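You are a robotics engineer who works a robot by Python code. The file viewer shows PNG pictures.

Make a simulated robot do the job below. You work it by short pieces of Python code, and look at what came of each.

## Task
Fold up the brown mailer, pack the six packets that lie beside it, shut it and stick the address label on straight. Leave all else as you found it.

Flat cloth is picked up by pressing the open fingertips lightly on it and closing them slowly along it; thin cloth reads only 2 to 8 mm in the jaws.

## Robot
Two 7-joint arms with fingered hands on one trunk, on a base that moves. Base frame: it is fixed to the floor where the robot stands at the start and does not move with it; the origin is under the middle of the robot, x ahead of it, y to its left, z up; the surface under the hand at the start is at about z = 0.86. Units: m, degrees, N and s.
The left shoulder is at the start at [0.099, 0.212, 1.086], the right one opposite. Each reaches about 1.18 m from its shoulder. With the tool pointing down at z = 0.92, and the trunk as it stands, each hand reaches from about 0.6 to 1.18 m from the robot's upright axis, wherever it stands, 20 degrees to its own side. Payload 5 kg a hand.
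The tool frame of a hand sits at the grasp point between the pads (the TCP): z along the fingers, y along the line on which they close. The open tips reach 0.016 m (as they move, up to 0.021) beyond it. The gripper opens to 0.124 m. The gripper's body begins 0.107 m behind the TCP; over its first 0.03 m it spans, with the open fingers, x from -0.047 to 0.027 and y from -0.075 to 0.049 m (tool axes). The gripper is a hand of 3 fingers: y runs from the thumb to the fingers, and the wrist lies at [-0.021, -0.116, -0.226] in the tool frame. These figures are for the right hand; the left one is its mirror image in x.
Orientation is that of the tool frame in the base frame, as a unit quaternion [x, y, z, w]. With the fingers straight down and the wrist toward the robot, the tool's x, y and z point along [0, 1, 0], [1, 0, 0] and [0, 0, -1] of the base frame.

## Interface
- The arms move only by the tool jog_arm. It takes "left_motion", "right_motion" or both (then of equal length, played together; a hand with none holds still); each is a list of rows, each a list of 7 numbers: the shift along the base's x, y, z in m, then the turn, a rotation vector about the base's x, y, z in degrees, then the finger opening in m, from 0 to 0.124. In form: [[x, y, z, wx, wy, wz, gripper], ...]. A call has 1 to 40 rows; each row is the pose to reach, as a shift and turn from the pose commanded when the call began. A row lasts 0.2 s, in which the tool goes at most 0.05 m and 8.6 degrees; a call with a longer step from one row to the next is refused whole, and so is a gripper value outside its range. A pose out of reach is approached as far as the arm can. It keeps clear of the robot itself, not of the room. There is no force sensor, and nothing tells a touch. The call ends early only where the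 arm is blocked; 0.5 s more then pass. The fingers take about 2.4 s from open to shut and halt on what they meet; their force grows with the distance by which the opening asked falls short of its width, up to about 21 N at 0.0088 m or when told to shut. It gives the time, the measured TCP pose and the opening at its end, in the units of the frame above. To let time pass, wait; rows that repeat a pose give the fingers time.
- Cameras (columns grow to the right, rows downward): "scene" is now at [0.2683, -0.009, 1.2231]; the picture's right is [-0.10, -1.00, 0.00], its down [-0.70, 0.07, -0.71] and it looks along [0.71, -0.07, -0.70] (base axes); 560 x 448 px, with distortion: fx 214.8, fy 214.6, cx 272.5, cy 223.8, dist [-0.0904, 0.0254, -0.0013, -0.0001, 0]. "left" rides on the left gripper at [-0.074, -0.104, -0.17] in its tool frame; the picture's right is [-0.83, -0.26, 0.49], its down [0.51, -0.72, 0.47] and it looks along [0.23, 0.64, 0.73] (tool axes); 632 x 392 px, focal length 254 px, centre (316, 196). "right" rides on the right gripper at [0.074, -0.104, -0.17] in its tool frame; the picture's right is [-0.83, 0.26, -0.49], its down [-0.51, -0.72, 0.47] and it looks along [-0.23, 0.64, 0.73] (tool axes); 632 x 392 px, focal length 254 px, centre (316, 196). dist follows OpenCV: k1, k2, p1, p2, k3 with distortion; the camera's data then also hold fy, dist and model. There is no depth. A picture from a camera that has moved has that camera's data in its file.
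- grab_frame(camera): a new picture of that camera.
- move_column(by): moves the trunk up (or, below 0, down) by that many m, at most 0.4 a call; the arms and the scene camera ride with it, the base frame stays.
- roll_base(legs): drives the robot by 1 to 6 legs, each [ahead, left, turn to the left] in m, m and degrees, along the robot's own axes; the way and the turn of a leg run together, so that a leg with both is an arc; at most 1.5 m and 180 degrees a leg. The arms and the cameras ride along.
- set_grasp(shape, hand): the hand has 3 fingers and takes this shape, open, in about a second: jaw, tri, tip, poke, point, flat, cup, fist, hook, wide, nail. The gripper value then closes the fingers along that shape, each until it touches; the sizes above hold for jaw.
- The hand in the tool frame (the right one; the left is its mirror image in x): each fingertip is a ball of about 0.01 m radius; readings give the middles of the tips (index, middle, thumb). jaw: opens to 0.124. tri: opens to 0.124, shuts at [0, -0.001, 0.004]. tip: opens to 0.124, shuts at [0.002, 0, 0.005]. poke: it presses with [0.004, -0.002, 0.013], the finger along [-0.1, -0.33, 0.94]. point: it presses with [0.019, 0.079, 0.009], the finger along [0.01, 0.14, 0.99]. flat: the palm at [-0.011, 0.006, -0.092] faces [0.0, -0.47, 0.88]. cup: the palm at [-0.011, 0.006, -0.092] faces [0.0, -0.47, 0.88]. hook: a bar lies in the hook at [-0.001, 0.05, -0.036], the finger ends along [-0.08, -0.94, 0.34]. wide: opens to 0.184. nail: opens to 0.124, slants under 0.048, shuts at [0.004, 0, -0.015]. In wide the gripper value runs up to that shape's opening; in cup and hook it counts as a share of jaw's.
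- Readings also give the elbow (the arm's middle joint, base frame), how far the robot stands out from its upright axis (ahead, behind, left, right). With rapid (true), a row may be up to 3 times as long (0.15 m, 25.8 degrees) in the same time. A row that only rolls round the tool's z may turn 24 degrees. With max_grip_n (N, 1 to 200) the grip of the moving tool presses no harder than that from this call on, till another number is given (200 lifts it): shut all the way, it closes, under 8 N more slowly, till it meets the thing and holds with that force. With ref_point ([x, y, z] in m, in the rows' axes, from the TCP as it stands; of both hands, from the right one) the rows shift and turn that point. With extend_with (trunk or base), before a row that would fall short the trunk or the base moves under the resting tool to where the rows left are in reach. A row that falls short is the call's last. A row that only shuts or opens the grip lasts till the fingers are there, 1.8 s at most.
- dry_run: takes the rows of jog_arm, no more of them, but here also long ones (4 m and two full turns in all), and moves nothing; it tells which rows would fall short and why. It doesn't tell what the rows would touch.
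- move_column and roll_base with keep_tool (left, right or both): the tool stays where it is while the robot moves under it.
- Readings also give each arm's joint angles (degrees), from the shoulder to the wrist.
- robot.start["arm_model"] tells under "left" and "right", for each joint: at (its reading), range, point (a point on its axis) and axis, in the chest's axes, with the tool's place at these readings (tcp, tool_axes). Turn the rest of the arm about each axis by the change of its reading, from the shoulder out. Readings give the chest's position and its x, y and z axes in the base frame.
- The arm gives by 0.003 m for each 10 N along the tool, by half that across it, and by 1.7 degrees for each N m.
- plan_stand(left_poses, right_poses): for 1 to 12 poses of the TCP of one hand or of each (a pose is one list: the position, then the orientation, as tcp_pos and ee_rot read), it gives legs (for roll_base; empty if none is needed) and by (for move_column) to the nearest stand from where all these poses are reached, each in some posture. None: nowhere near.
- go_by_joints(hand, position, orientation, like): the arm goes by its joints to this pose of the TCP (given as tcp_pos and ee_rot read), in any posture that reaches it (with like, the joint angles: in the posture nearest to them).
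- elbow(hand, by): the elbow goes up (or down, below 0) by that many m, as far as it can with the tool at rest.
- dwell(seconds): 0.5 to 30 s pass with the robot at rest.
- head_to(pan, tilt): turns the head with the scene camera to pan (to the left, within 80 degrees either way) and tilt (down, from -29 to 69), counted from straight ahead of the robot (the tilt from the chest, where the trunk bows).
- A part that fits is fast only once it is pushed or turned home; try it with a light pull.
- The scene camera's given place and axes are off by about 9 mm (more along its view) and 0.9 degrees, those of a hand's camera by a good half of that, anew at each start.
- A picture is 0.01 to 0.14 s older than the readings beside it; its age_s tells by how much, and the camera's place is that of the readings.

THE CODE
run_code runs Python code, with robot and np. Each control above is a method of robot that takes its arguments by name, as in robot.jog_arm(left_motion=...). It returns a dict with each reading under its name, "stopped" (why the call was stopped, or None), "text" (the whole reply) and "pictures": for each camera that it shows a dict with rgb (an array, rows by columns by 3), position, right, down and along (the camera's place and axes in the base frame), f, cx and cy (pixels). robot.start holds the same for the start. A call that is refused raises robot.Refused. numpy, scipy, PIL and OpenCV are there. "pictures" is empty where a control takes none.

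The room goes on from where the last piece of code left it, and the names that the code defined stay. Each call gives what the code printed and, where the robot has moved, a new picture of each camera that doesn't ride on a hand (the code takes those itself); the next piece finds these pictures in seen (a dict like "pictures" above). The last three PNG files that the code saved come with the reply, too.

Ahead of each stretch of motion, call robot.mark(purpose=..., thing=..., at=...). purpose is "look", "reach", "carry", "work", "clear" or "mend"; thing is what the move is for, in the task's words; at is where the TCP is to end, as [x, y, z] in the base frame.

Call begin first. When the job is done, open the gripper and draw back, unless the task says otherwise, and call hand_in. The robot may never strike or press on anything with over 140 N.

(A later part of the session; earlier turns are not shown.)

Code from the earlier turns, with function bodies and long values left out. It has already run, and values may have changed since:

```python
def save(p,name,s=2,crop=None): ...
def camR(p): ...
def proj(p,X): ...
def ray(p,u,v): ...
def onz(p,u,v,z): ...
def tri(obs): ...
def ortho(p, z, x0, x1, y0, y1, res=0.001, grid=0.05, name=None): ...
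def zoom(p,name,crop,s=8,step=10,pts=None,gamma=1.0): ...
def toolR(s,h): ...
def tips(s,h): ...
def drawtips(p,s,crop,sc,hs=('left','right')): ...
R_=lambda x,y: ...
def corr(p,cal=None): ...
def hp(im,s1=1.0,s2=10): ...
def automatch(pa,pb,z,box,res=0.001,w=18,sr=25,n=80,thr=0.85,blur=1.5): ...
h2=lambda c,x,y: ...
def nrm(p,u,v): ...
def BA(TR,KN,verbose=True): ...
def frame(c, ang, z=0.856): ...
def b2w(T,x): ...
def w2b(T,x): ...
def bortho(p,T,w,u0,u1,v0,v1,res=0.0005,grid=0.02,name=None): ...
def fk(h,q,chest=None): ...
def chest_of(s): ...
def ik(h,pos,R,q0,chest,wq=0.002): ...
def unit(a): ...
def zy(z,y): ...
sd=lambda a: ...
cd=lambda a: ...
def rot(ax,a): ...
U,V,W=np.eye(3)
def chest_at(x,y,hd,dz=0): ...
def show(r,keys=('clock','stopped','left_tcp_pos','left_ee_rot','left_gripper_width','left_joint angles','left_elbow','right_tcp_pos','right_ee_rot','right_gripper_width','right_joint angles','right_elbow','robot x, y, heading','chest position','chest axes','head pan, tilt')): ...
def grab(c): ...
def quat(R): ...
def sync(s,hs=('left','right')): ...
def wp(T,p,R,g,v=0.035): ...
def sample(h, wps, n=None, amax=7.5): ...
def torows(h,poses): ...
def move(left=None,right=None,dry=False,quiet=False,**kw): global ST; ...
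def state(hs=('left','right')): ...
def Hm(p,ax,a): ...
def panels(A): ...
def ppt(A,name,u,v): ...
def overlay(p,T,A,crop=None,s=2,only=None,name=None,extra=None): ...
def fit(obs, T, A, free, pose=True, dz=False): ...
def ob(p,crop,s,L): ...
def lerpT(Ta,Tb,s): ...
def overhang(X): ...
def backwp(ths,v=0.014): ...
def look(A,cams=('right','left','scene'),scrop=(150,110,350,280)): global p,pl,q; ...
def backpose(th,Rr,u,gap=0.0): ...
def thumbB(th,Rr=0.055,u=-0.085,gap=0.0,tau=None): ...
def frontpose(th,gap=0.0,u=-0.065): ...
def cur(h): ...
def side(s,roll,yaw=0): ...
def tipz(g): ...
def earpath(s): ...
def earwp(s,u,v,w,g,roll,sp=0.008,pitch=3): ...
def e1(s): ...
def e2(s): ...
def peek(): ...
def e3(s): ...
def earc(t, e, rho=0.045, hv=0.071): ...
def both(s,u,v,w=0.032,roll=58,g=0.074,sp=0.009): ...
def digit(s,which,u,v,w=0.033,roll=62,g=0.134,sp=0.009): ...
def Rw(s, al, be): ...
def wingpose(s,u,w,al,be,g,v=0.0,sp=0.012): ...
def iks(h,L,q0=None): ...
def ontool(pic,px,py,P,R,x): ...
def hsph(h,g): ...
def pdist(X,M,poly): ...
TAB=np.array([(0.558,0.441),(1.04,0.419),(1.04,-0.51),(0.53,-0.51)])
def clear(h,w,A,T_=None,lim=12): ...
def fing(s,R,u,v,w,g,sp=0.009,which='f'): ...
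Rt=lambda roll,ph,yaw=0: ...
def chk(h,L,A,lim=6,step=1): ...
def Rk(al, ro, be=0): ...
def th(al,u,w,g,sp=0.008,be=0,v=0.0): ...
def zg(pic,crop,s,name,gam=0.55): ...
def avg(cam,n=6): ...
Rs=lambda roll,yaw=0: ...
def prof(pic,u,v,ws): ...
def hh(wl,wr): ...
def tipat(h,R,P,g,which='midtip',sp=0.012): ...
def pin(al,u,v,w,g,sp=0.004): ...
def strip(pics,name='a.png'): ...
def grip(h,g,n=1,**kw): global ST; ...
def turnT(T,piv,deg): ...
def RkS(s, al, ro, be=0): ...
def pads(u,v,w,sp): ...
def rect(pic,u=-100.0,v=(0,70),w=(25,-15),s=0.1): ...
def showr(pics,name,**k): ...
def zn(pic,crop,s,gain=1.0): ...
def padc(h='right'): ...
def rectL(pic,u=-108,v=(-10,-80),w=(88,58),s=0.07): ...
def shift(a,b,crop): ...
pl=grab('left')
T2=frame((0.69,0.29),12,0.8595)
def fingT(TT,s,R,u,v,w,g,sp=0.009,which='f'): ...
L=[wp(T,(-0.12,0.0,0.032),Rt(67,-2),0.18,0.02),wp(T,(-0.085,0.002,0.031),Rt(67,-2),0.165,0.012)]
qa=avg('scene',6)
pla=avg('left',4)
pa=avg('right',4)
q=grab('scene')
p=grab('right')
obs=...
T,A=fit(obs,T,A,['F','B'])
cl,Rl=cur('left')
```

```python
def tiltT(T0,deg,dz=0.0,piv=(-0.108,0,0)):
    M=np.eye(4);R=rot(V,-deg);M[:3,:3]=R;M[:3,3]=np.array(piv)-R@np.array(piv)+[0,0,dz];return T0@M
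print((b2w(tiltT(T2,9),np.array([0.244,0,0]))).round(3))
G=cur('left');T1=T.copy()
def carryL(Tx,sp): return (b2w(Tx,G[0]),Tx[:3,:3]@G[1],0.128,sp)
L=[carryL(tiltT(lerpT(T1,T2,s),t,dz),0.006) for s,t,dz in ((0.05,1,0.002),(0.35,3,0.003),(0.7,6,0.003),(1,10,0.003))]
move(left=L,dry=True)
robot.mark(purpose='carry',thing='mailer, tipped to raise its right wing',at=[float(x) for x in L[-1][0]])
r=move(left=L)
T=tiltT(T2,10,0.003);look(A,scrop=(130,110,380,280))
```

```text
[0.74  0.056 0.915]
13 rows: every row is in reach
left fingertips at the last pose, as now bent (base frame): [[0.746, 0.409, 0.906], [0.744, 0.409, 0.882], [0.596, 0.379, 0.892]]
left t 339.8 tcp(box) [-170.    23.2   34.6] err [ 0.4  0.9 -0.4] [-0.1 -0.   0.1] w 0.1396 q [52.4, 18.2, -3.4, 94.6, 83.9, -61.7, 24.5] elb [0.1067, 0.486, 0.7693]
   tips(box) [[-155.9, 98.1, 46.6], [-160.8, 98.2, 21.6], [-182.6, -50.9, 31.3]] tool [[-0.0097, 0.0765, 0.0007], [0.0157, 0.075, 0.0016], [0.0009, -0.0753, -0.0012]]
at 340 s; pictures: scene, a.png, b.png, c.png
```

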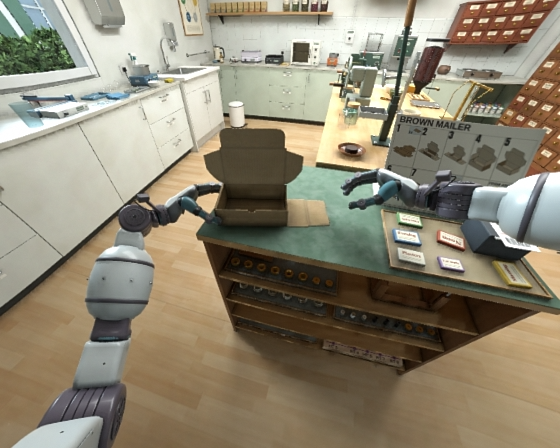

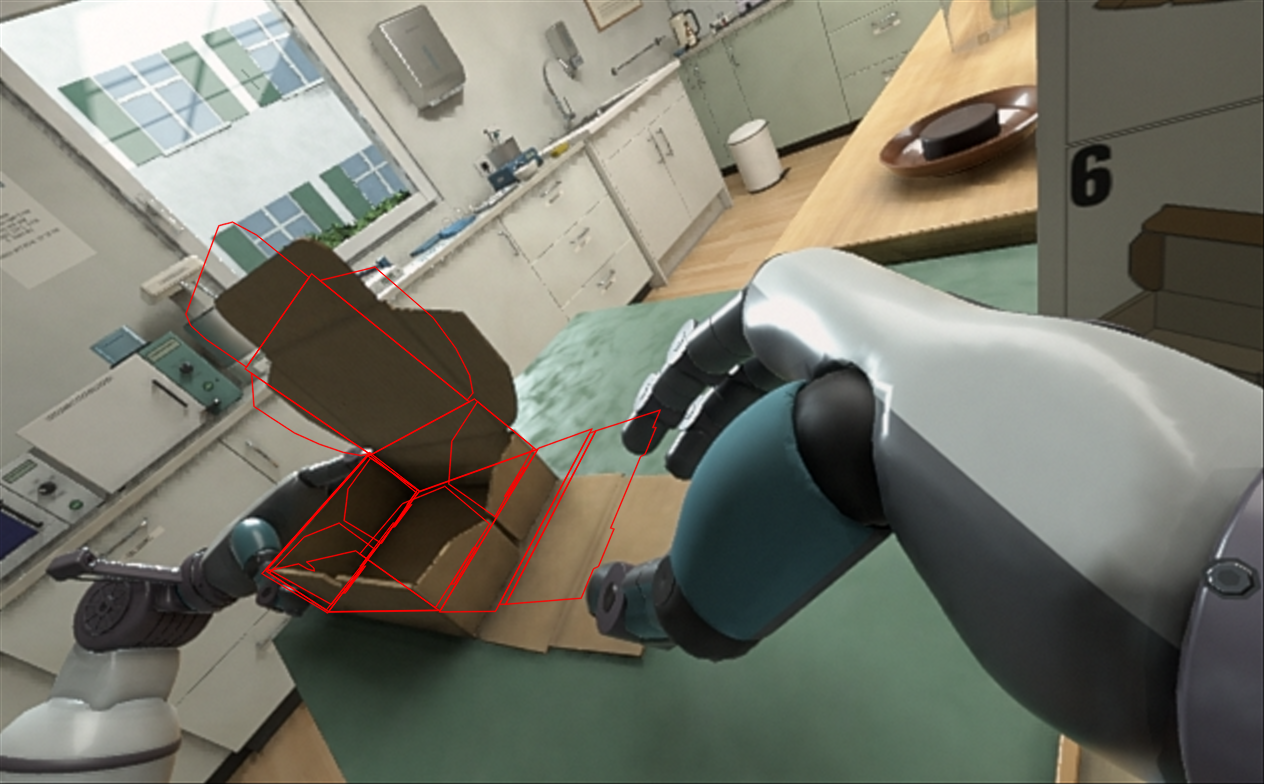

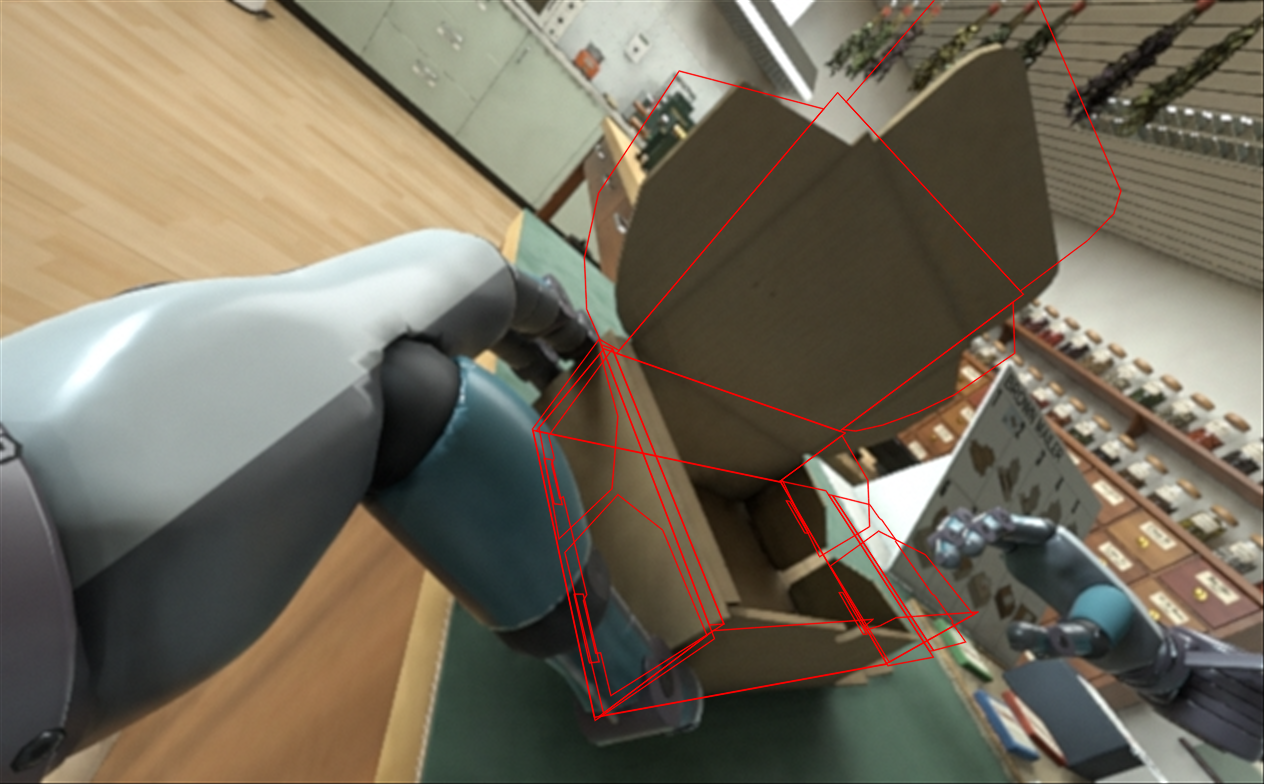

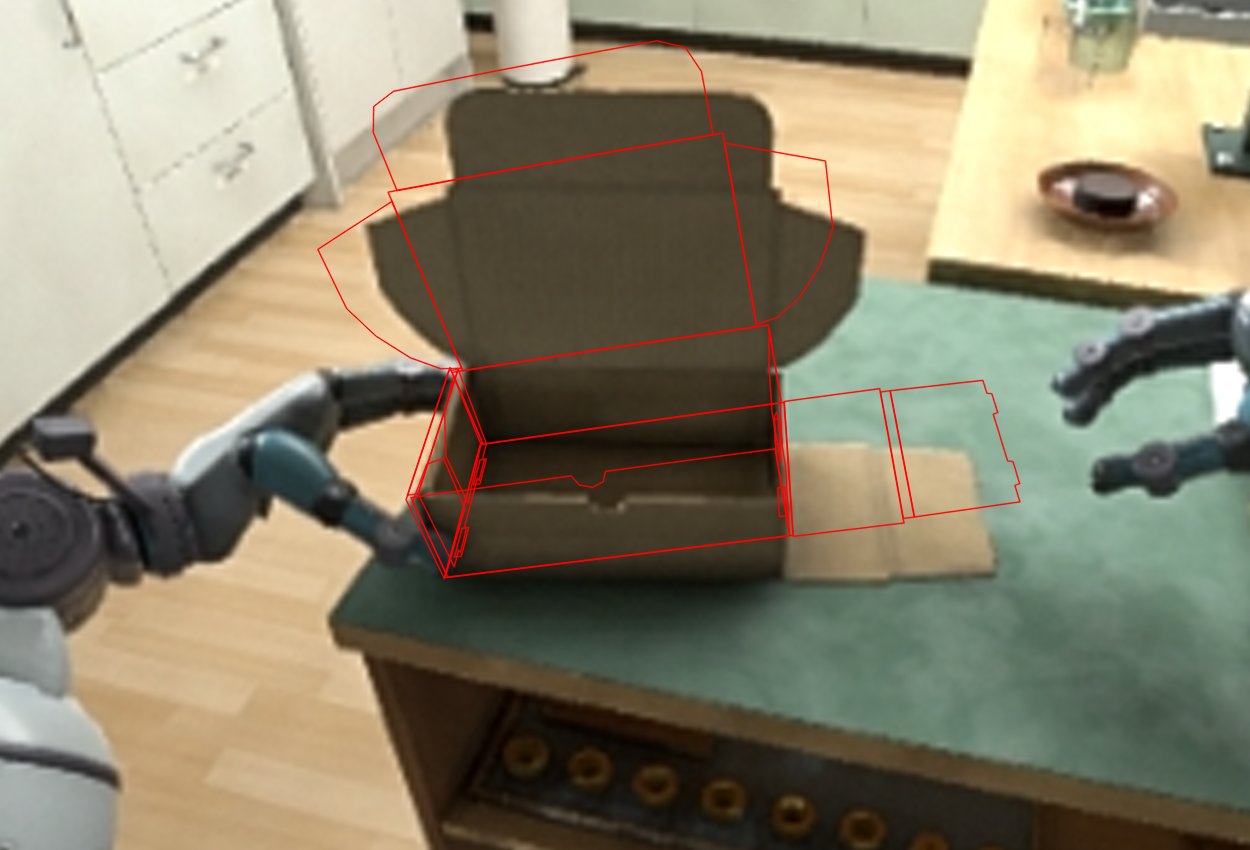

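```python
T=T2.copy()
obs=ob(q,(130,110,380,280),5,[(786,578,'base',108,-67),(996,574,'iR',241,-62),(968,451,'iR',241,62),(890,579,'oR',173,-68),(866,444,'oR',173,68),(783,499,'F',106,-131),
  (449,190,'lid',-98.5,262),(781,189,'lid',98.5,262),(366,226,'dL',-153,237),(864,232,'dR',153,237),(780,372,'B',106,131)])
obs+=ob(p,(0,0,632,392),2,[(478,637,'base',108,-67),(557,479,'base',108,67),(411,584,'F',106,-131),(513,428,'B',106,131),(546,652,'oR',173,-68),(641,656,'iR',241,-62),(622,474,'oR',173,68)])
T,A=fit(obs,T,A,['F','B'])
state()
overlay(q,T,A,(130,110,380,280),5,name='c.png');overlay(p,T,A,(80,100,400,350),4,name='b.png');overlay(pl,T,A,name='a.png')
```

```text
pose [691.3 298.2  11.6 859.5] {'F': 91.3, 'B': 91.6} res [-1.0, 0.6, -0.4, 0.7, -0.8, 0.6, -0.7, 0.8, 0.2, 0.7, -0.1, 0.3, -2.4, -0.8, -1.6, -0.4, -2.5, 0.7, -0.3, -0.5, -0.7, 0.1, 0.2, -0.1, 3.1, 0.0, -0.0, -0.1, 0.9, 0.5, 0.2, -0.2, 0.9, 0.9, 1.5, -0.4]
left t 339.8 tcp(box) [-97.1  -0.6  34.6] err [ 0.2  0.9 -0.4] [-0.1 -0.   0.1] w 0.1396 q [52.4, 18.2, -3.4, 94.6, 83.9, -61.7, 24.5] elb [0.1067, 0.486, 0.7693]
   tips(box) [[-94.2, 75.6, 46.6], [-99.0, 75.0, 21.6], [-98.5, -75.8, 31.3]] tool [[-0.0097, 0.0765, 0.0007], [0.0157, 0.075, 0.0016], [0.0009, -0.0753, -0.0012]]
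right t 339.8 tcp(box) [287.9 -35.8  97.2] err [ 0.9 -0.3 -1. ] [0.1 0.1 0. ] w 0.0509 q [144.0, 76.8, -134.8, 110.8, 12.8, 12.0, 138.2] elb [0.3617, -0.5157, 1.2088]
   tips(box) [[277.8, -1.6, 105.9], [290.1, 0.4, 84.3], [287.0, -71.7, 93.2]] tool [[0.0092, 0.0352, 0.0046], [-0.0157, 0.0349, 0.0038], [0.0002, -0.036, 0.0029]]
at 340 s; pictures: c.png, b.png, a.png
```

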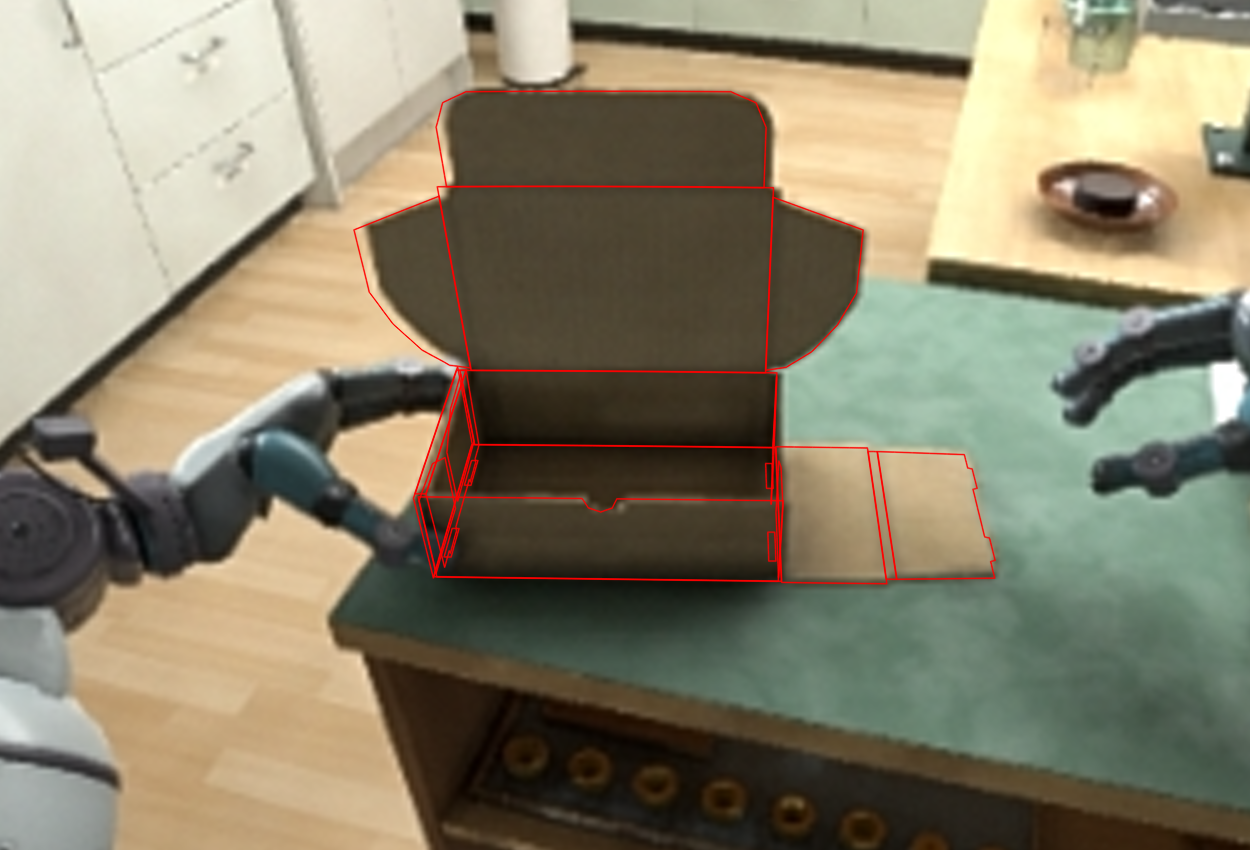

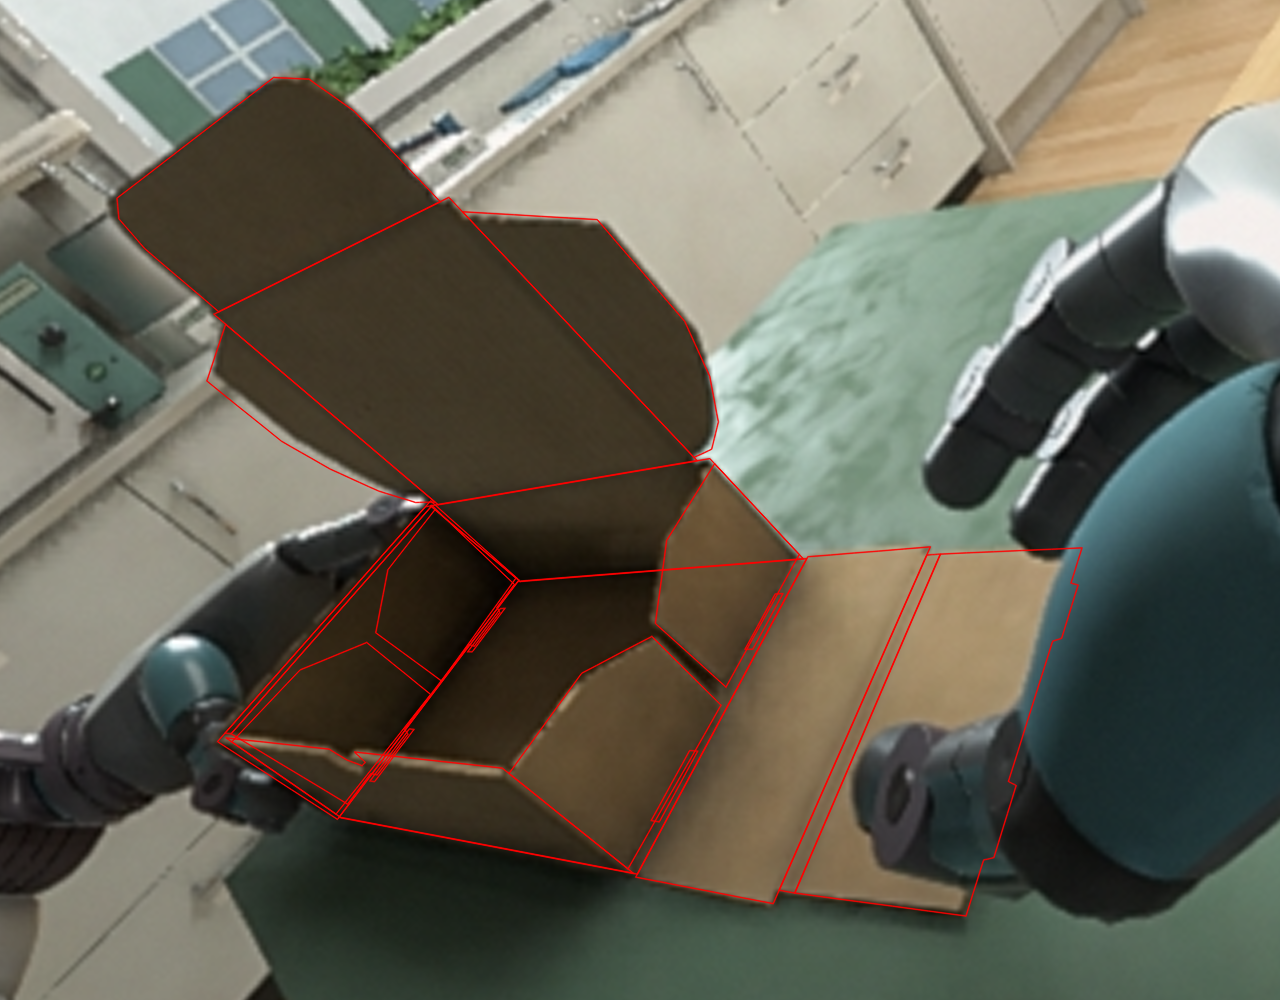

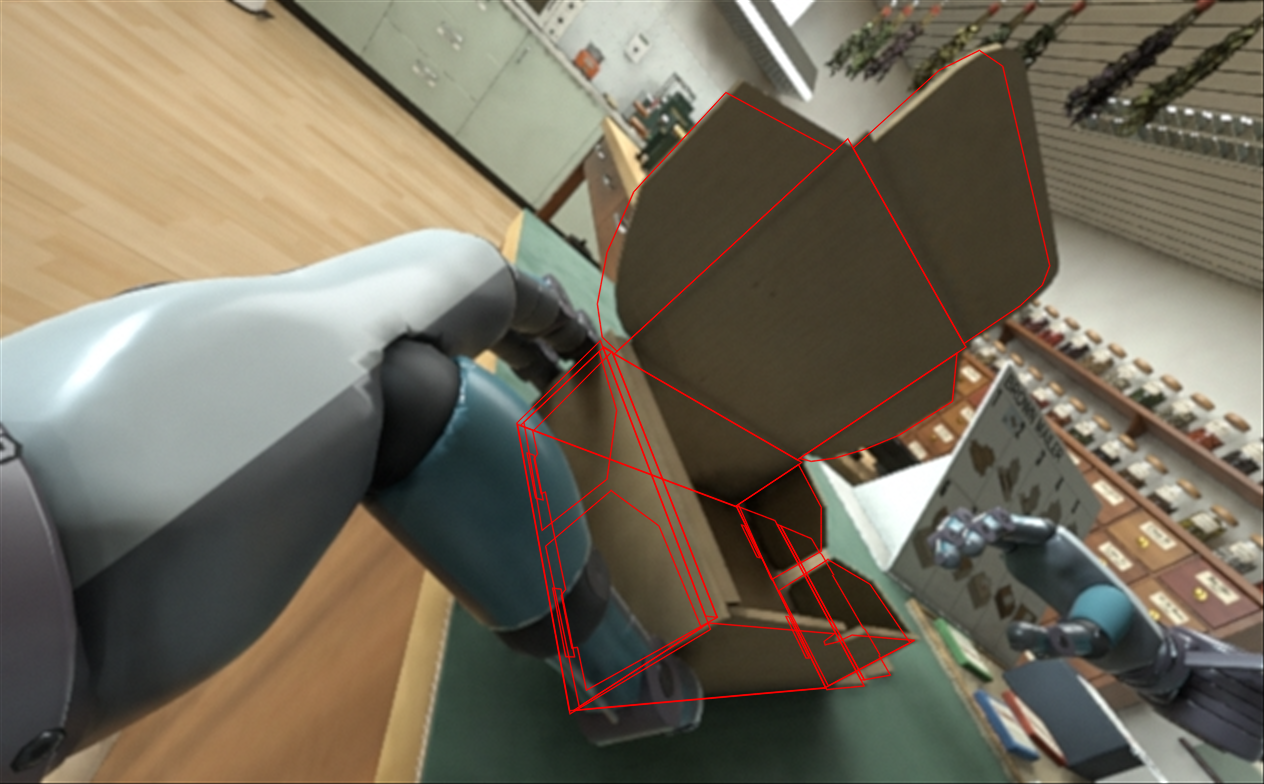

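```python
def rollT(T0,deg,piv=(0,0.068,0)):
    M=np.eye(4);R=rot(U,-deg);M[:3,:3]=R;M[:3,3]=np.array(piv)-R@np.array(piv);return T0@M
G=cur('left');print(G[0]*1000)
A['F']=91;A['B']=91.5
def carryL(Tx,sp,dz=0): return (b2w(Tx,G[0])+[0,0,dz],Tx[:3,:3]@G[1],0.128,sp)
for dg in (22,26):
    print(dg,clear('left',carryL(rollT(T,dg),0.01,0.003),A,T_=rollT(T,dg),lim=12).get('table'))
Tr=rollT(T,26)
BOARD=np.array([[0.83,-0.10],[0.83,-0.52]])
def env(h,w):
    nm,C,r=hsph(h,w[2]);X=w[0]+C@w[1].T;out={}
    def boxd(lo,hi): return (np.linalg.norm(np.maximum(0,np.maximum(np.array(lo)-X,X-np.array(hi))),axis=1)-r)*1000
    for k,(lo,hi) in dict(tray=((0.55,-0.50,0.85),(0.79,-0.113,0.877)),disp=((0.62,-0.51,0.85),(0.80,-0.37,0.945)),board=((0.815,-0.52,0.85),(0.95,-0.095,1.115))).items():
        d=boxd(lo,hi);i=d.argmin();out[k]=(nm[i],int(d[i]))
    return out
for al,ro in ((28,0),(30,12),(33,20),(38,25)):
  for uu in (0.27,0.235,0.225):
    w_=fingT(T,1,RkS(1,al,ro),uu,-0.040,0.0265,0.004)
    print(al,ro,uu,clear('right',w_,A,T_=Tr,lim=14),env('right',w_))
```

```text
[-97.33151975  -1.48814305  34.99159894]
22 ('midtip', 9)
26 ('midtip', 8)
28 0 0.27 {'iR': ('idxtip', 14), 'table': ('midtip', 4)} {'tray': ('palm', 41), 'disp': ('wrist', 111), 'board': ('palm', 53)}
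28 0 0.235 {'iR': ('idx2', -10), 'table': ('midtip', 4)} {'tray': ('wrist', 47), 'disp': ('wrist', 144), 'board': ('palm', 75)}
28 0 0.225 {'iR': ('idx2', -11), 'table': ('midtip', 4)} {'tray': ('wrist', 47), 'disp': ('wrist', 154), 'board': ('palm', 82)}
30 12 0.27 {'table': ('midtip', 4)} {'tray': ('wrist', 32), 'disp': ('wrist', 100), 'board': ('palm', 55)}
30 12 0.235 {'iR': ('idx2', -11), 'table': ('midtip', 4)} {'tray': ('wrist', 32), 'disp': ('wrist', 134), 'board': ('palm', 77)}
30 12 0.225 {'iR': ('idx2', -11), 'table': ('midtip', 4)} {'tray': ('wrist', 32), 'disp': ('wrist', 144), 'board': ('palm', 85)}
33 20 0.27 {'table': ('midtip', 5)} {'tray': ('wrist', 29), 'disp': ('wrist', 97), 'board': ('palm', 58)}
33 20 0.235 {'iR': ('idx2', -11), 'table': ('midtip', 5)} {'tray': ('wrist', 29), 'disp': ('wrist', 131), 'board': ('palm', 81)}
33 20 0.225 {'iR': ('idx2', -11), 'table': ('midtip', 5)} {'tray': ('wrist', 29), 'disp': ('wrist', 141), 'board': ('palm', 88)}
38 25 0.27 {'table': ('midtip', 6)} {'tray': ('wrist', 41), 'disp': ('wrist', 101), 'board': ('palm', 62)}
38 25 0.235 {'iR': ('idx2', -11), 'table': ('midtip', 6)} {'tray': ('wrist', 41), 'disp': ('wrist', 135), 'board': ('palm', 85)}
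38 25 0.225 {'iR': ('idx2', -11), 'table': ('midtip', 6)} {'tray': ('wrist', 41), 'disp': ('wrist', 145), 'board': ('palm', 91)}
at 340 s; pictures: none, as the robot has not moved
```

```python
for dg in (24,28):
  Tr=rollT(T,dg)
  for yaw,al,ro in ((35,15,0),(50,15,0),(50,20,10),(65,18,5),(50,12,10)):
    R=rot(W,-yaw)@RkS(1,al,ro);o=[]
    for uu,vv in ((0.215,-0.045),(0.21,-0.035),(0.205,-0.025)):
        w_=fingT(T,1,R,uu,vv,0.027,0.004);c=clear('right',w_,A,T_=Tr,lim=20);o.append({k:v for k,v in c.items()})
    print(dg,yaw,al,ro,o,env('right',w_)['tray'])
```

```text
24 35 15 0 [{'iR': ('idx1', -8), 'table': ('midtip', 3)}, {'sR': ('thtip', 17), 'iR': ('idx1', -12), 'table': ('midtip', 3)}, {'oR': ('thtip', 15), 'sR': ('thtip', 11), 'iR': ('idx2', -11), 'table': ('midtip', 3)}] ('wrist', 31)
24 50 15 0 [{'sR': ('thtip', 20), 'iR': ('idx1', -5), 'table': ('midtip', 3)}, {'oR': ('thtip', 18), 'sR': ('thtip', 13), 'iR': ('idx1', -9), 'table': ('midtip', 3)}, {'oR': ('thtip', 11), 'sR': ('thtip', 7), 'iR': ('idx2', -11), 'table': ('midtip', 3)}] ('wrist', 84)
24 50 20 10 [{'iR': ('idx1', -9), 'table': ('midtip', 4)}, {'sR': ('idxtip', 16), 'iR': ('idx2', -11), 'table': ('midtip', 4)}, {'oR': ('thtip', 14), 'sR': ('idxtip', 10), 'iR': ('idx2', -11), 'table': ('midtip', 4)}] ('wrist', 82)
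24 65 18 5 [{'sR': ('th2', 17), 'iR': ('idx1', -4), 'table': ('midtip', 4)}, {'oR': ('th2', 15), 'sR': ('thtip', 11), 'iR': ('idx1', -10), 'table': ('midtip', 4)}, {'oR': ('th2', 9), 'sR': ('thtip', 6), 'iR': ('idx2', -11), 'table': ('midtip', 4)}] ('palm', 112)
24 50 12 10 [{'iR': ('idx1', -6), 'table': ('midtip', 3)}, {'sR': ('thtip', 17), 'iR': ('idx1', -10), 'table': ('midtip', 3)}, {'oR': ('thtip', 14), 'sR': ('thtip', 11), 'iR': ('idx2', -11), 'table': ('midtip', 3)}] ('wrist', 71)
28 35 15 0 [{'iR': ('idx1', 1), 'table': ('midtip', 3)}, {'sR': ('idxtip', 20), 'iR': ('idx1', -6), 'table': ('midtip', 3)}, {'oR': ('idxtip', 20), 'sR': ('idxtip', 13), 'iR': ('idx1', -10), 'table': ('midtip', 3)}] ('wrist', 31)
28 50 15 0 [{'iR': ('idx1', 4), 'table': ('midtip', 3)}, {'iR': ('idx1', -1), 'table': ('midtip', 3)}, {'oR': ('thtip', 17), 'sR': ('idxtip', 14), 'iR': ('idx1', -6), 'table': ('midtip', 3)}] ('wrist', 84)
28 50 20 10 [{'iR': ('idx1', -1), 'table': ('midtip', 4)}, {'sR': ('idxtip', 19), 'iR': ('idx1', -7), 'table': ('midtip', 4)}, {'oR': ('idxtip', 18), 'sR': ('idxtip', 12), 'iR': ('idx1', -12), 'table': ('midtip', 4)}] ('wrist', 82)
28 65 18 5 [{'iR': ('idx1', 5), 'table': ('midtip', 4)}, {'sR': ('thtip', 19), 'iR': ('idx1', -1), 'table': ('midtip', 4)}, {'oR': ('thtip', 15), 'sR': ('thtip', 13), 'iR': ('idx1', -6), 'table': ('midtip', 4)}] ('palm', 112)
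28 50 12 10 [{'iR': ('idx1', 3), 'table': ('midtip', 3)}, {'sR': ('idxtip', 20), 'iR': ('idx1', -2), 'table': ('midtip', 3)}, {'oR': ('idxtip', 19), 'sR': ('idxtip', 13), 'iR': ('idx1', -7), 'table': ('midtip', 3)}] ('wrist', 71)
at 340 s; pictures: none, as the robot has not moved
```

```python
Tr=rollT(T,26);PN=panels(A)
def score(yaw,al,ro,g,uu,vv,ww):
    R=rot(W,-yaw)@RkS(1,al,ro);w_=fingT(T,1,R,uu,vv,ww,g)
    nm,C,r=hsph('right',g);Xw=w_[0]+C@w_[1].T;X=w2b(Tr,Xw)
    dw=min(((pdist(X,*PN[k])-r)*1000).min() for k in ('iR','oR','sR'))
    M=np.eye(4);M[2,3]=0.860;dt=((pdist(Xw,M,np.c_[TAB,np.zeros(4)])-r)*1000).min()
    ti=X[nm.index('idxtip')]*1000
    return dw,dt,ti,env('right',w_)['tray'][1],w_
best=[]
rng=np.random.default_rng(0)
for i in range(6000):
    x=(rng.uniform(0,60),rng.uniform(8,35),rng.uniform(-50,15),rng.choice([0.004,0.03,0.05]),rng.uniform(0.205,0.235),rng.uniform(-0.05,-0.025),rng.uniform(0.02,0.03))
    dw,dt,ti,tr,_=score(*x)
    if ti[0]<226 and ti[1]>-48 and tr>20: best.append((min(dw,dt-3),np.round(x,3).tolist(),round(dw),round(dt),ti.round().tolist(),tr))
best.sort(key=lambda t:-t[0])
for b in best[:14]: print(b)
```

```text
(np.float64(4.663433701604281), [46.701, 22.78, -47.018, 0.05, 0.212, -0.048, 0.027], 5, 8, [216.0, -44.0, -15.0], 104)
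(np.float64(3.5876612398641043), [43.68, 19.304, -49.419, 0.05, 0.206, -0.05, 0.028], 6, 7, [210.0, -45.0, -16.0], 101)
(np.float64(3.2925173623930184), [55.185, 31.576, -44.78, 0.05, 0.213, -0.049, 0.03], 3, 11, [217.0, -46.0, -14.0], 126)
(np.float64(3.2894197985590177), [40.3, 33.567, -44.991, 0.05, 0.219, -0.046, 0.027], 3, 7, [220.0, -41.0, -15.0], 110)
(np.float64(3.1219602693395414), [28.882, 22.974, -38.807, 0.004, 0.215, -0.048, 0.028], 4, 6, [215.0, -45.0, -14.0], 70)
(np.float64(2.9581647118028354), [20.54, 26.084, -49.905, 0.05, 0.22, -0.046, 0.025], 4, 6, [220.0, -39.0, -16.0], 84)
(np.float64(2.8994293822846133), [17.599, 19.031, -48.346, 0.05, 0.213, -0.045, 0.027], 3, 6, [214.0, -40.0, -14.0], 77)
(np.float64(2.8843397763848295), [55.889, 29.063, -28.429, 0.004, 0.209, -0.048, 0.028], 3, 7, [211.0, -46.0, -13.0], 104)
(np.float64(2.8753179461496035), [58.383, 22.901, -40.499, 0.05, 0.214, -0.049, 0.027], 3, 7, [219.0, -47.0, -16.0], 115)
(np.float64(2.862237758362041), [52.328, 18.328, -43.847, 0.05, 0.215, -0.045, 0.027], 4, 6, [220.0, -43.0, -14.0], 101)
(np.float64(2.84984584320166), [34.991, 22.102, -44.766, 0.03, 0.221, -0.047, 0.028], 3, 7, [223.0, -43.0, -13.0], 77)
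(np.float64(2.6435680997177937), [25.157, 23.033, -37.434, 0.03, 0.223, -0.046, 0.027], 3, 6, [223.0, -43.0, -14.0], 71)
(np.float64(2.527014857636149), [38.251, 25.709, -39.595, 0.004, 0.219, -0.049, 0.03], 3, 9, [221.0, -46.0, -13.0], 76)
(np.float64(2.516112885325985), [48.396, 27.554, -48.983, 0.05, 0.212, -0.04, 0.027], 3, 8, [217.0, -36.0, -13.0], 113)
at 340 s; pictures: none, as the robot has not moved
```

```python
Re=rot(W,-45)@RkS(1,18,-14)
Tr=rollT(T,28)
print(score(45,18,-14,0.004,0.217,-0.046,0.027)[:4])
LL=[carryL(rollT(T,d),0.008,0.003*d/28) for d in (7,14,21,28)]
LR=[fingT(T,1,rot(W,-25)@RkS(1,23,-5),0.283,-0.065,0.07,0.004,0.012),fingT(T,1,Re,0.255,-0.086,0.036,0.004,0.012)]
n=max(sample('left',LL),sample('right',LR));print(n)
for i,(a,b) in enumerate(zip(sample('left',LL,n),sample('right',LR,n))):
    Tx=rollT(T,28*(i+1)/n);print(i,clear('right',b,A,T_=Tx,lim=15),clear('left',a,A,T_=Tx,lim=8).get('table'),min(v[1] for v in env('right',b).values()))
move(left=LL,right=LR,dry=True);iks('left',LL);iks('right',LR)
```

```text
(np.float64(5.818124118465903), np.float64(3.9265186621040926), array([216.48809028, -46.51913124, -17.2472293 ]), 73)
9
0 {} None 49
1 {} None 66
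2 {} None 79
3 {} None 71
4 {} None 63
5 {} None 55
6 {} None 48
7 {} None 44
8 {'table': ('midtip', 13)} ('midtip', 8) 42
9 rows: every row is in reach
left fingertips at the last pose, as now bent (base frame): [[0.766, 0.41, 0.9], [0.753, 0.412, 0.879], [0.627, 0.386, 0.958]]
right fingertips at the last pose, as now bent (base frame): [[0.682, 0.017, 0.902], [0.672, 0.014, 0.88], [0.623, 0.057, 0.911]]
[ 55.  20.  -5.  95.  81. -64.  34.] 0.0 0.0 elb [0.12 0.5  0.78] wrist(box) [-279.  -77.   71.]
[ 57.  21.  -7.  94.  79. -68.  42.] 0.0 0.0 elb [0.13 0.51 0.79] wrist(box) [-279.  -67.   89.]
[ 60.  22.  -8.  93.  78. -71.  50.] 0.0 0.0 elb [0.15 0.52 0.81] wrist(box) [-279.  -56.  105.]
[ 63.  22. -10.  91.  78. -75.  56.] 0.0 0.0 elb [0.16 0.53 0.82] wrist(box) [-279.  -42.  120.]
[ 84.  84. -76. 131.  -1. -29. 162.] 0.1 0.0 elb [ 0.31 -0.55  1.14] wrist(box) [ 402. -225.  135.]
[ 38.  62. -31. 138.  -4. -62. 158.] 0.1 0.0 elb [ 0.28 -0.49  0.95] wrist(box) [ 312. -277.   99.]
at 340 s; pictures: scene
```

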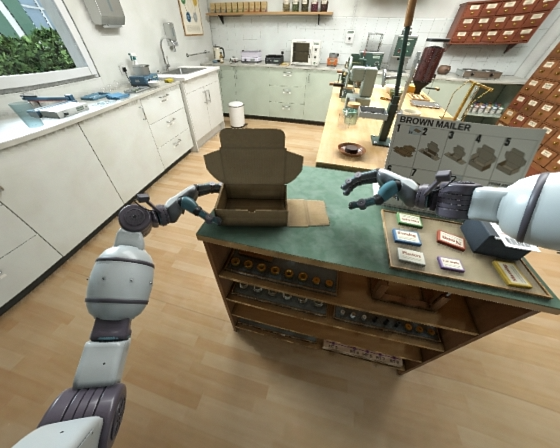

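```python
Re=rot(W,-35)@RkS(1,17,-4)
print(score(35,17,-4,0.004,0.219,-0.047,0.027)[:4])
LR=[fingT(T,1,rot(W,-18)@RkS(1,23,1),0.285,-0.06,0.07,0.004,0.010),fingT(T,1,Re,0.262,-0.078,0.036,0.004,0.010)]
n=max(sample('left',LL),sample('right',LR));print(n)
ok=True
for i,(a,b) in enumerate(zip(sample('left',LL,n),sample('right',LR,n))):
    Tx=rollT(T,28*(i+1)/n);c=clear('right',b,A,T_=Tx,lim=8);e=min(v[1] for v in env('right',b).values())
    if c or e<20: ok=False;print(i,c,e)
iks('right',LR)
if ok:
    robot.mark(purpose='work',thing='mailer, rolled back to raise its right wing',at=[float(x) for x in LL[-1][0]])
    r=move(left=LL,right=LR)
    T0=T.copy();T=Tr;look(A,scrop=(130,110,380,280));T=T0
```

```text
(np.float64(2.5725375961428014), np.float64(3.552488592907086), array([216.5137149 , -49.33600745, -18.30372306]), 40)
9
[ 72.  84. -64. 126.  -8. -15. 160.] 0.1 0.0 elb [ 0.3  -0.55  1.13] wrist(box) [ 426. -204.  126.]
[ 33.  69. -28. 133. -11. -41. 158.] 0.0 0.0 elb [ 0.27 -0.52  0.99] wrist(box) [ 356. -260.   80.]
left t 343.1 tcp(box) [-98.1  23.6  67.1] err [-0.7  0.6  0.6] [-0.1  0.1  0. ] w 0.139 q [63.3, 22.2, -9.7, 91.1, 77.5, -75.6, 56.8] elb [0.1656, 0.5333, 0.8202]
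   tips(box) [[-96.8, 96.2, 40.3], [-99.2, 83.9, 19.8], [-99.6, -44.3, 99.6]] tool [[-0.0078, 0.077, -0.0006], [0.0159, 0.0749, 0.0024], [0.0009, -0.0753, -0.0012]]
right t 343.1 tcp(box) [260.2 -89.   43.4] err [ 1.6 -0.3  1.4] [-0.4  0.2  0. ] w 0.0023 q [53.4, 76.4, -51.5, 133.6, -17.6, -43.7, 172.1] elb [0.305, -0.5337, 1.0576]
   tips(box) [[261.5, -75.4, 49.3], [266.2, -80.0, 27.0], [250.3, -96.2, 42.5]] tool [[0.0085, 0.0113, 0.0047], [-0.0147, 0.012, 0.005], [-0.0006, -0.0116, 0.0041]]
at 343 s; pictures: scene, a.png, b.png, c.png
```

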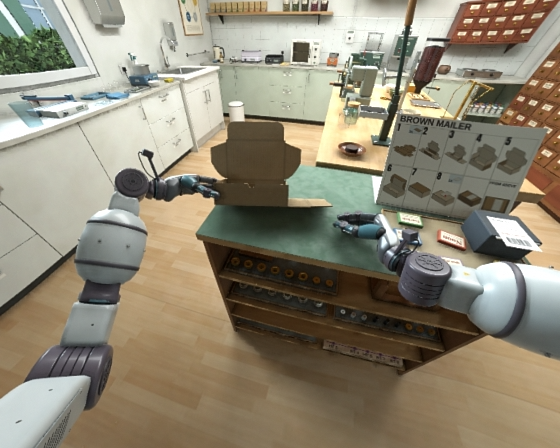

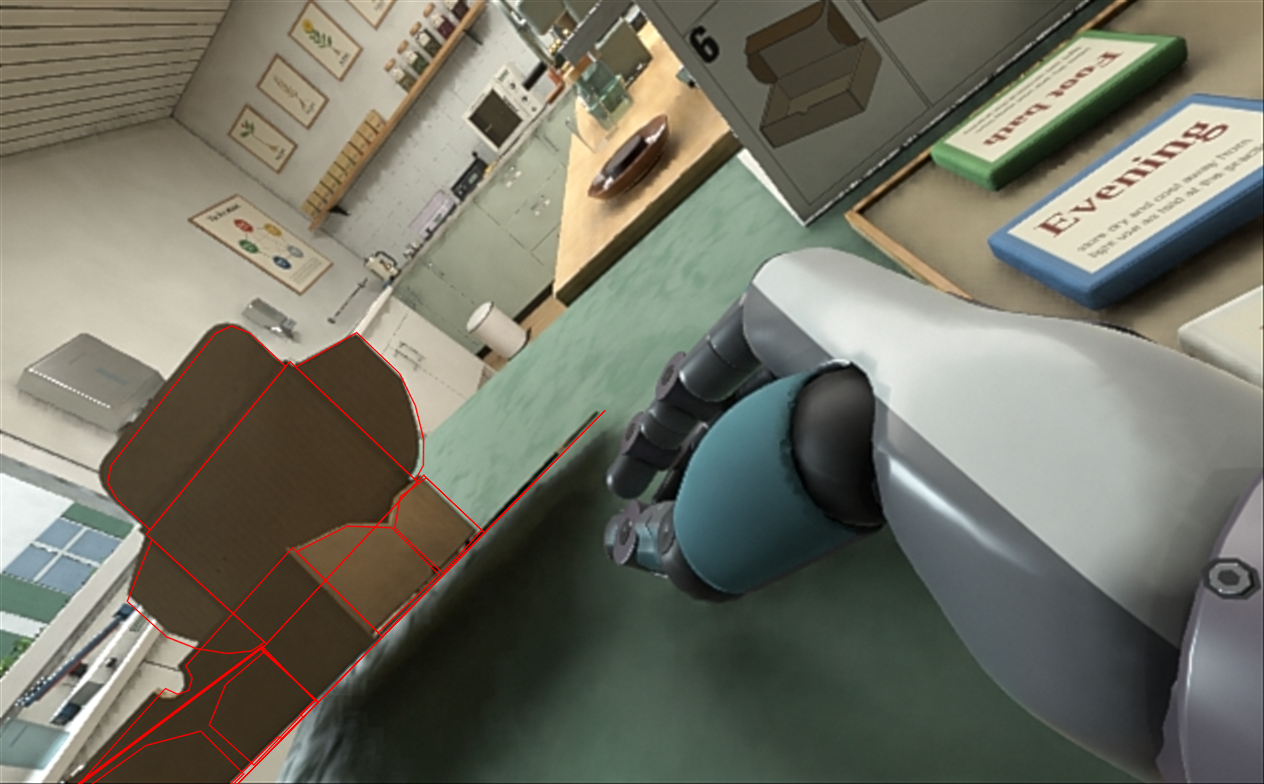

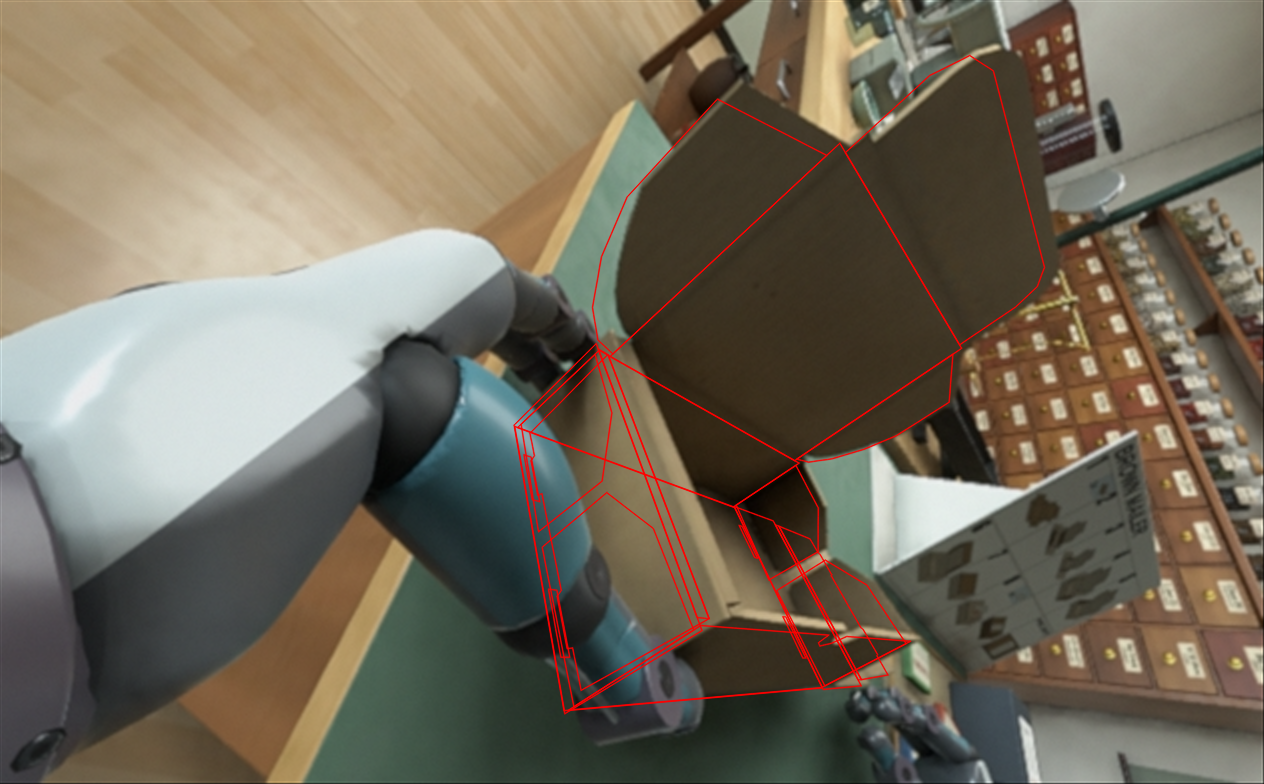

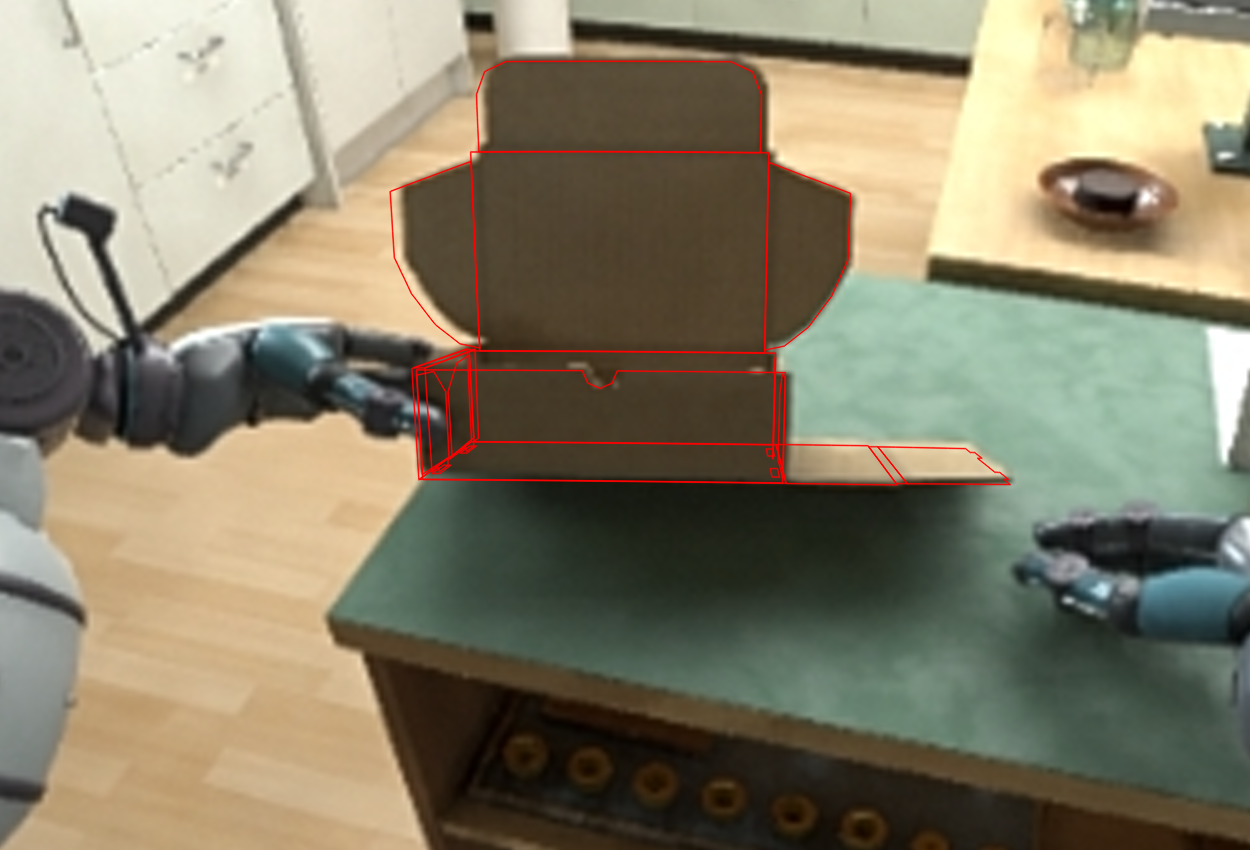

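```python
pk=grab('right')  # packets, for later
E1=fingT(T,1,Re,0.219,-0.047,0.0275,0.004,0.012)
E2=fingT(T,1,rot(W,-27)@RkS(1,18,2),0.213,-0.027,0.033,0.004,0.008)
E3=fingT(T,1,rot(W,-18)@RkS(1,21,8),0.209,0.0,0.038,0.004,0.008)
for e in (E1,E2,E3): print(env('right',e),clear('right',e,A,lim=8).get('table'))
LL=[carryL(rollT(T,d),0.008,dz) for d,dz in ((21,0.002),(14,0.001),(7,0.0),(0,-0.001))]
move(right=[E1,E2,E3],dry=True)
robot.mark(purpose='reach',thing='underside of the right side wall of the mailer',at=[float(x) for x in E3[0]])
r=move(right=[E1],quiet=True)
if not r['stopped']: r=move(left=LL,right=[E2,E3])
T0=T.copy();T=tiltT(T,12);look(A,scrop=(130,110,380,280));T=T0
```

```text
{'tray': ('wrist', 41), 'disp': ('wrist', 265), 'board': ('idx0', 142)} ('midtip', 4)
{'tray': ('wrist', 16), 'disp': ('wrist', 230), 'board': ('palm', 117)} None
{'tray': ('wrist', 16), 'disp': ('wrist', 198), 'board': ('palm', 88)} None
11 rows: every row is in reach
right fingertips at the last pose, as now bent (base frame): [[0.732, 0.097, 0.91], [0.735, 0.088, 0.888], [0.71, 0.094, 0.899]]
left t 346.6 tcp(box) [-96.9  -1.5  34.2] err [ 0.4 -0.   0.2] [-0.2 -0.3  0.1] w 0.1388 q [52.3, 17.8, -3.1, 94.4, 83.9, -61.9, 24.3] elb [0.1113, 0.4836, 0.7688]
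   tips(box) [[-95.7, 75.2, 44.5], [-97.1, 74.7, 21.7], [-98.4, -76.8, 31.1]] tool [[-0.0078, 0.077, -0.0006], [0.0148, 0.0758, 0.003], [0.0009, -0.0753, -0.0012]]
right t 346.6 tcp(box) [209.7 -12.3  43.2] err [ 0.6 -0.2  1.1] [0.1 0.1 0.3] w 0.0034 q [61.8, 67.2, -50.4, 116.8, -2.9, -15.8, 140.8] elb [0.348, -0.4904, 1.011]
   tips(box) [[205.0, 0.1, 51.6], [213.9, 1.0, 29.4], [203.2, -23.6, 40.3]] tool [[0.0092, 0.0118, 0.0047], [-0.0147, 0.012, 0.005], [0.0001, -0.0129, 0.0036]]
at 347 s; pictures: scene, a.png, b.png, c.png
```

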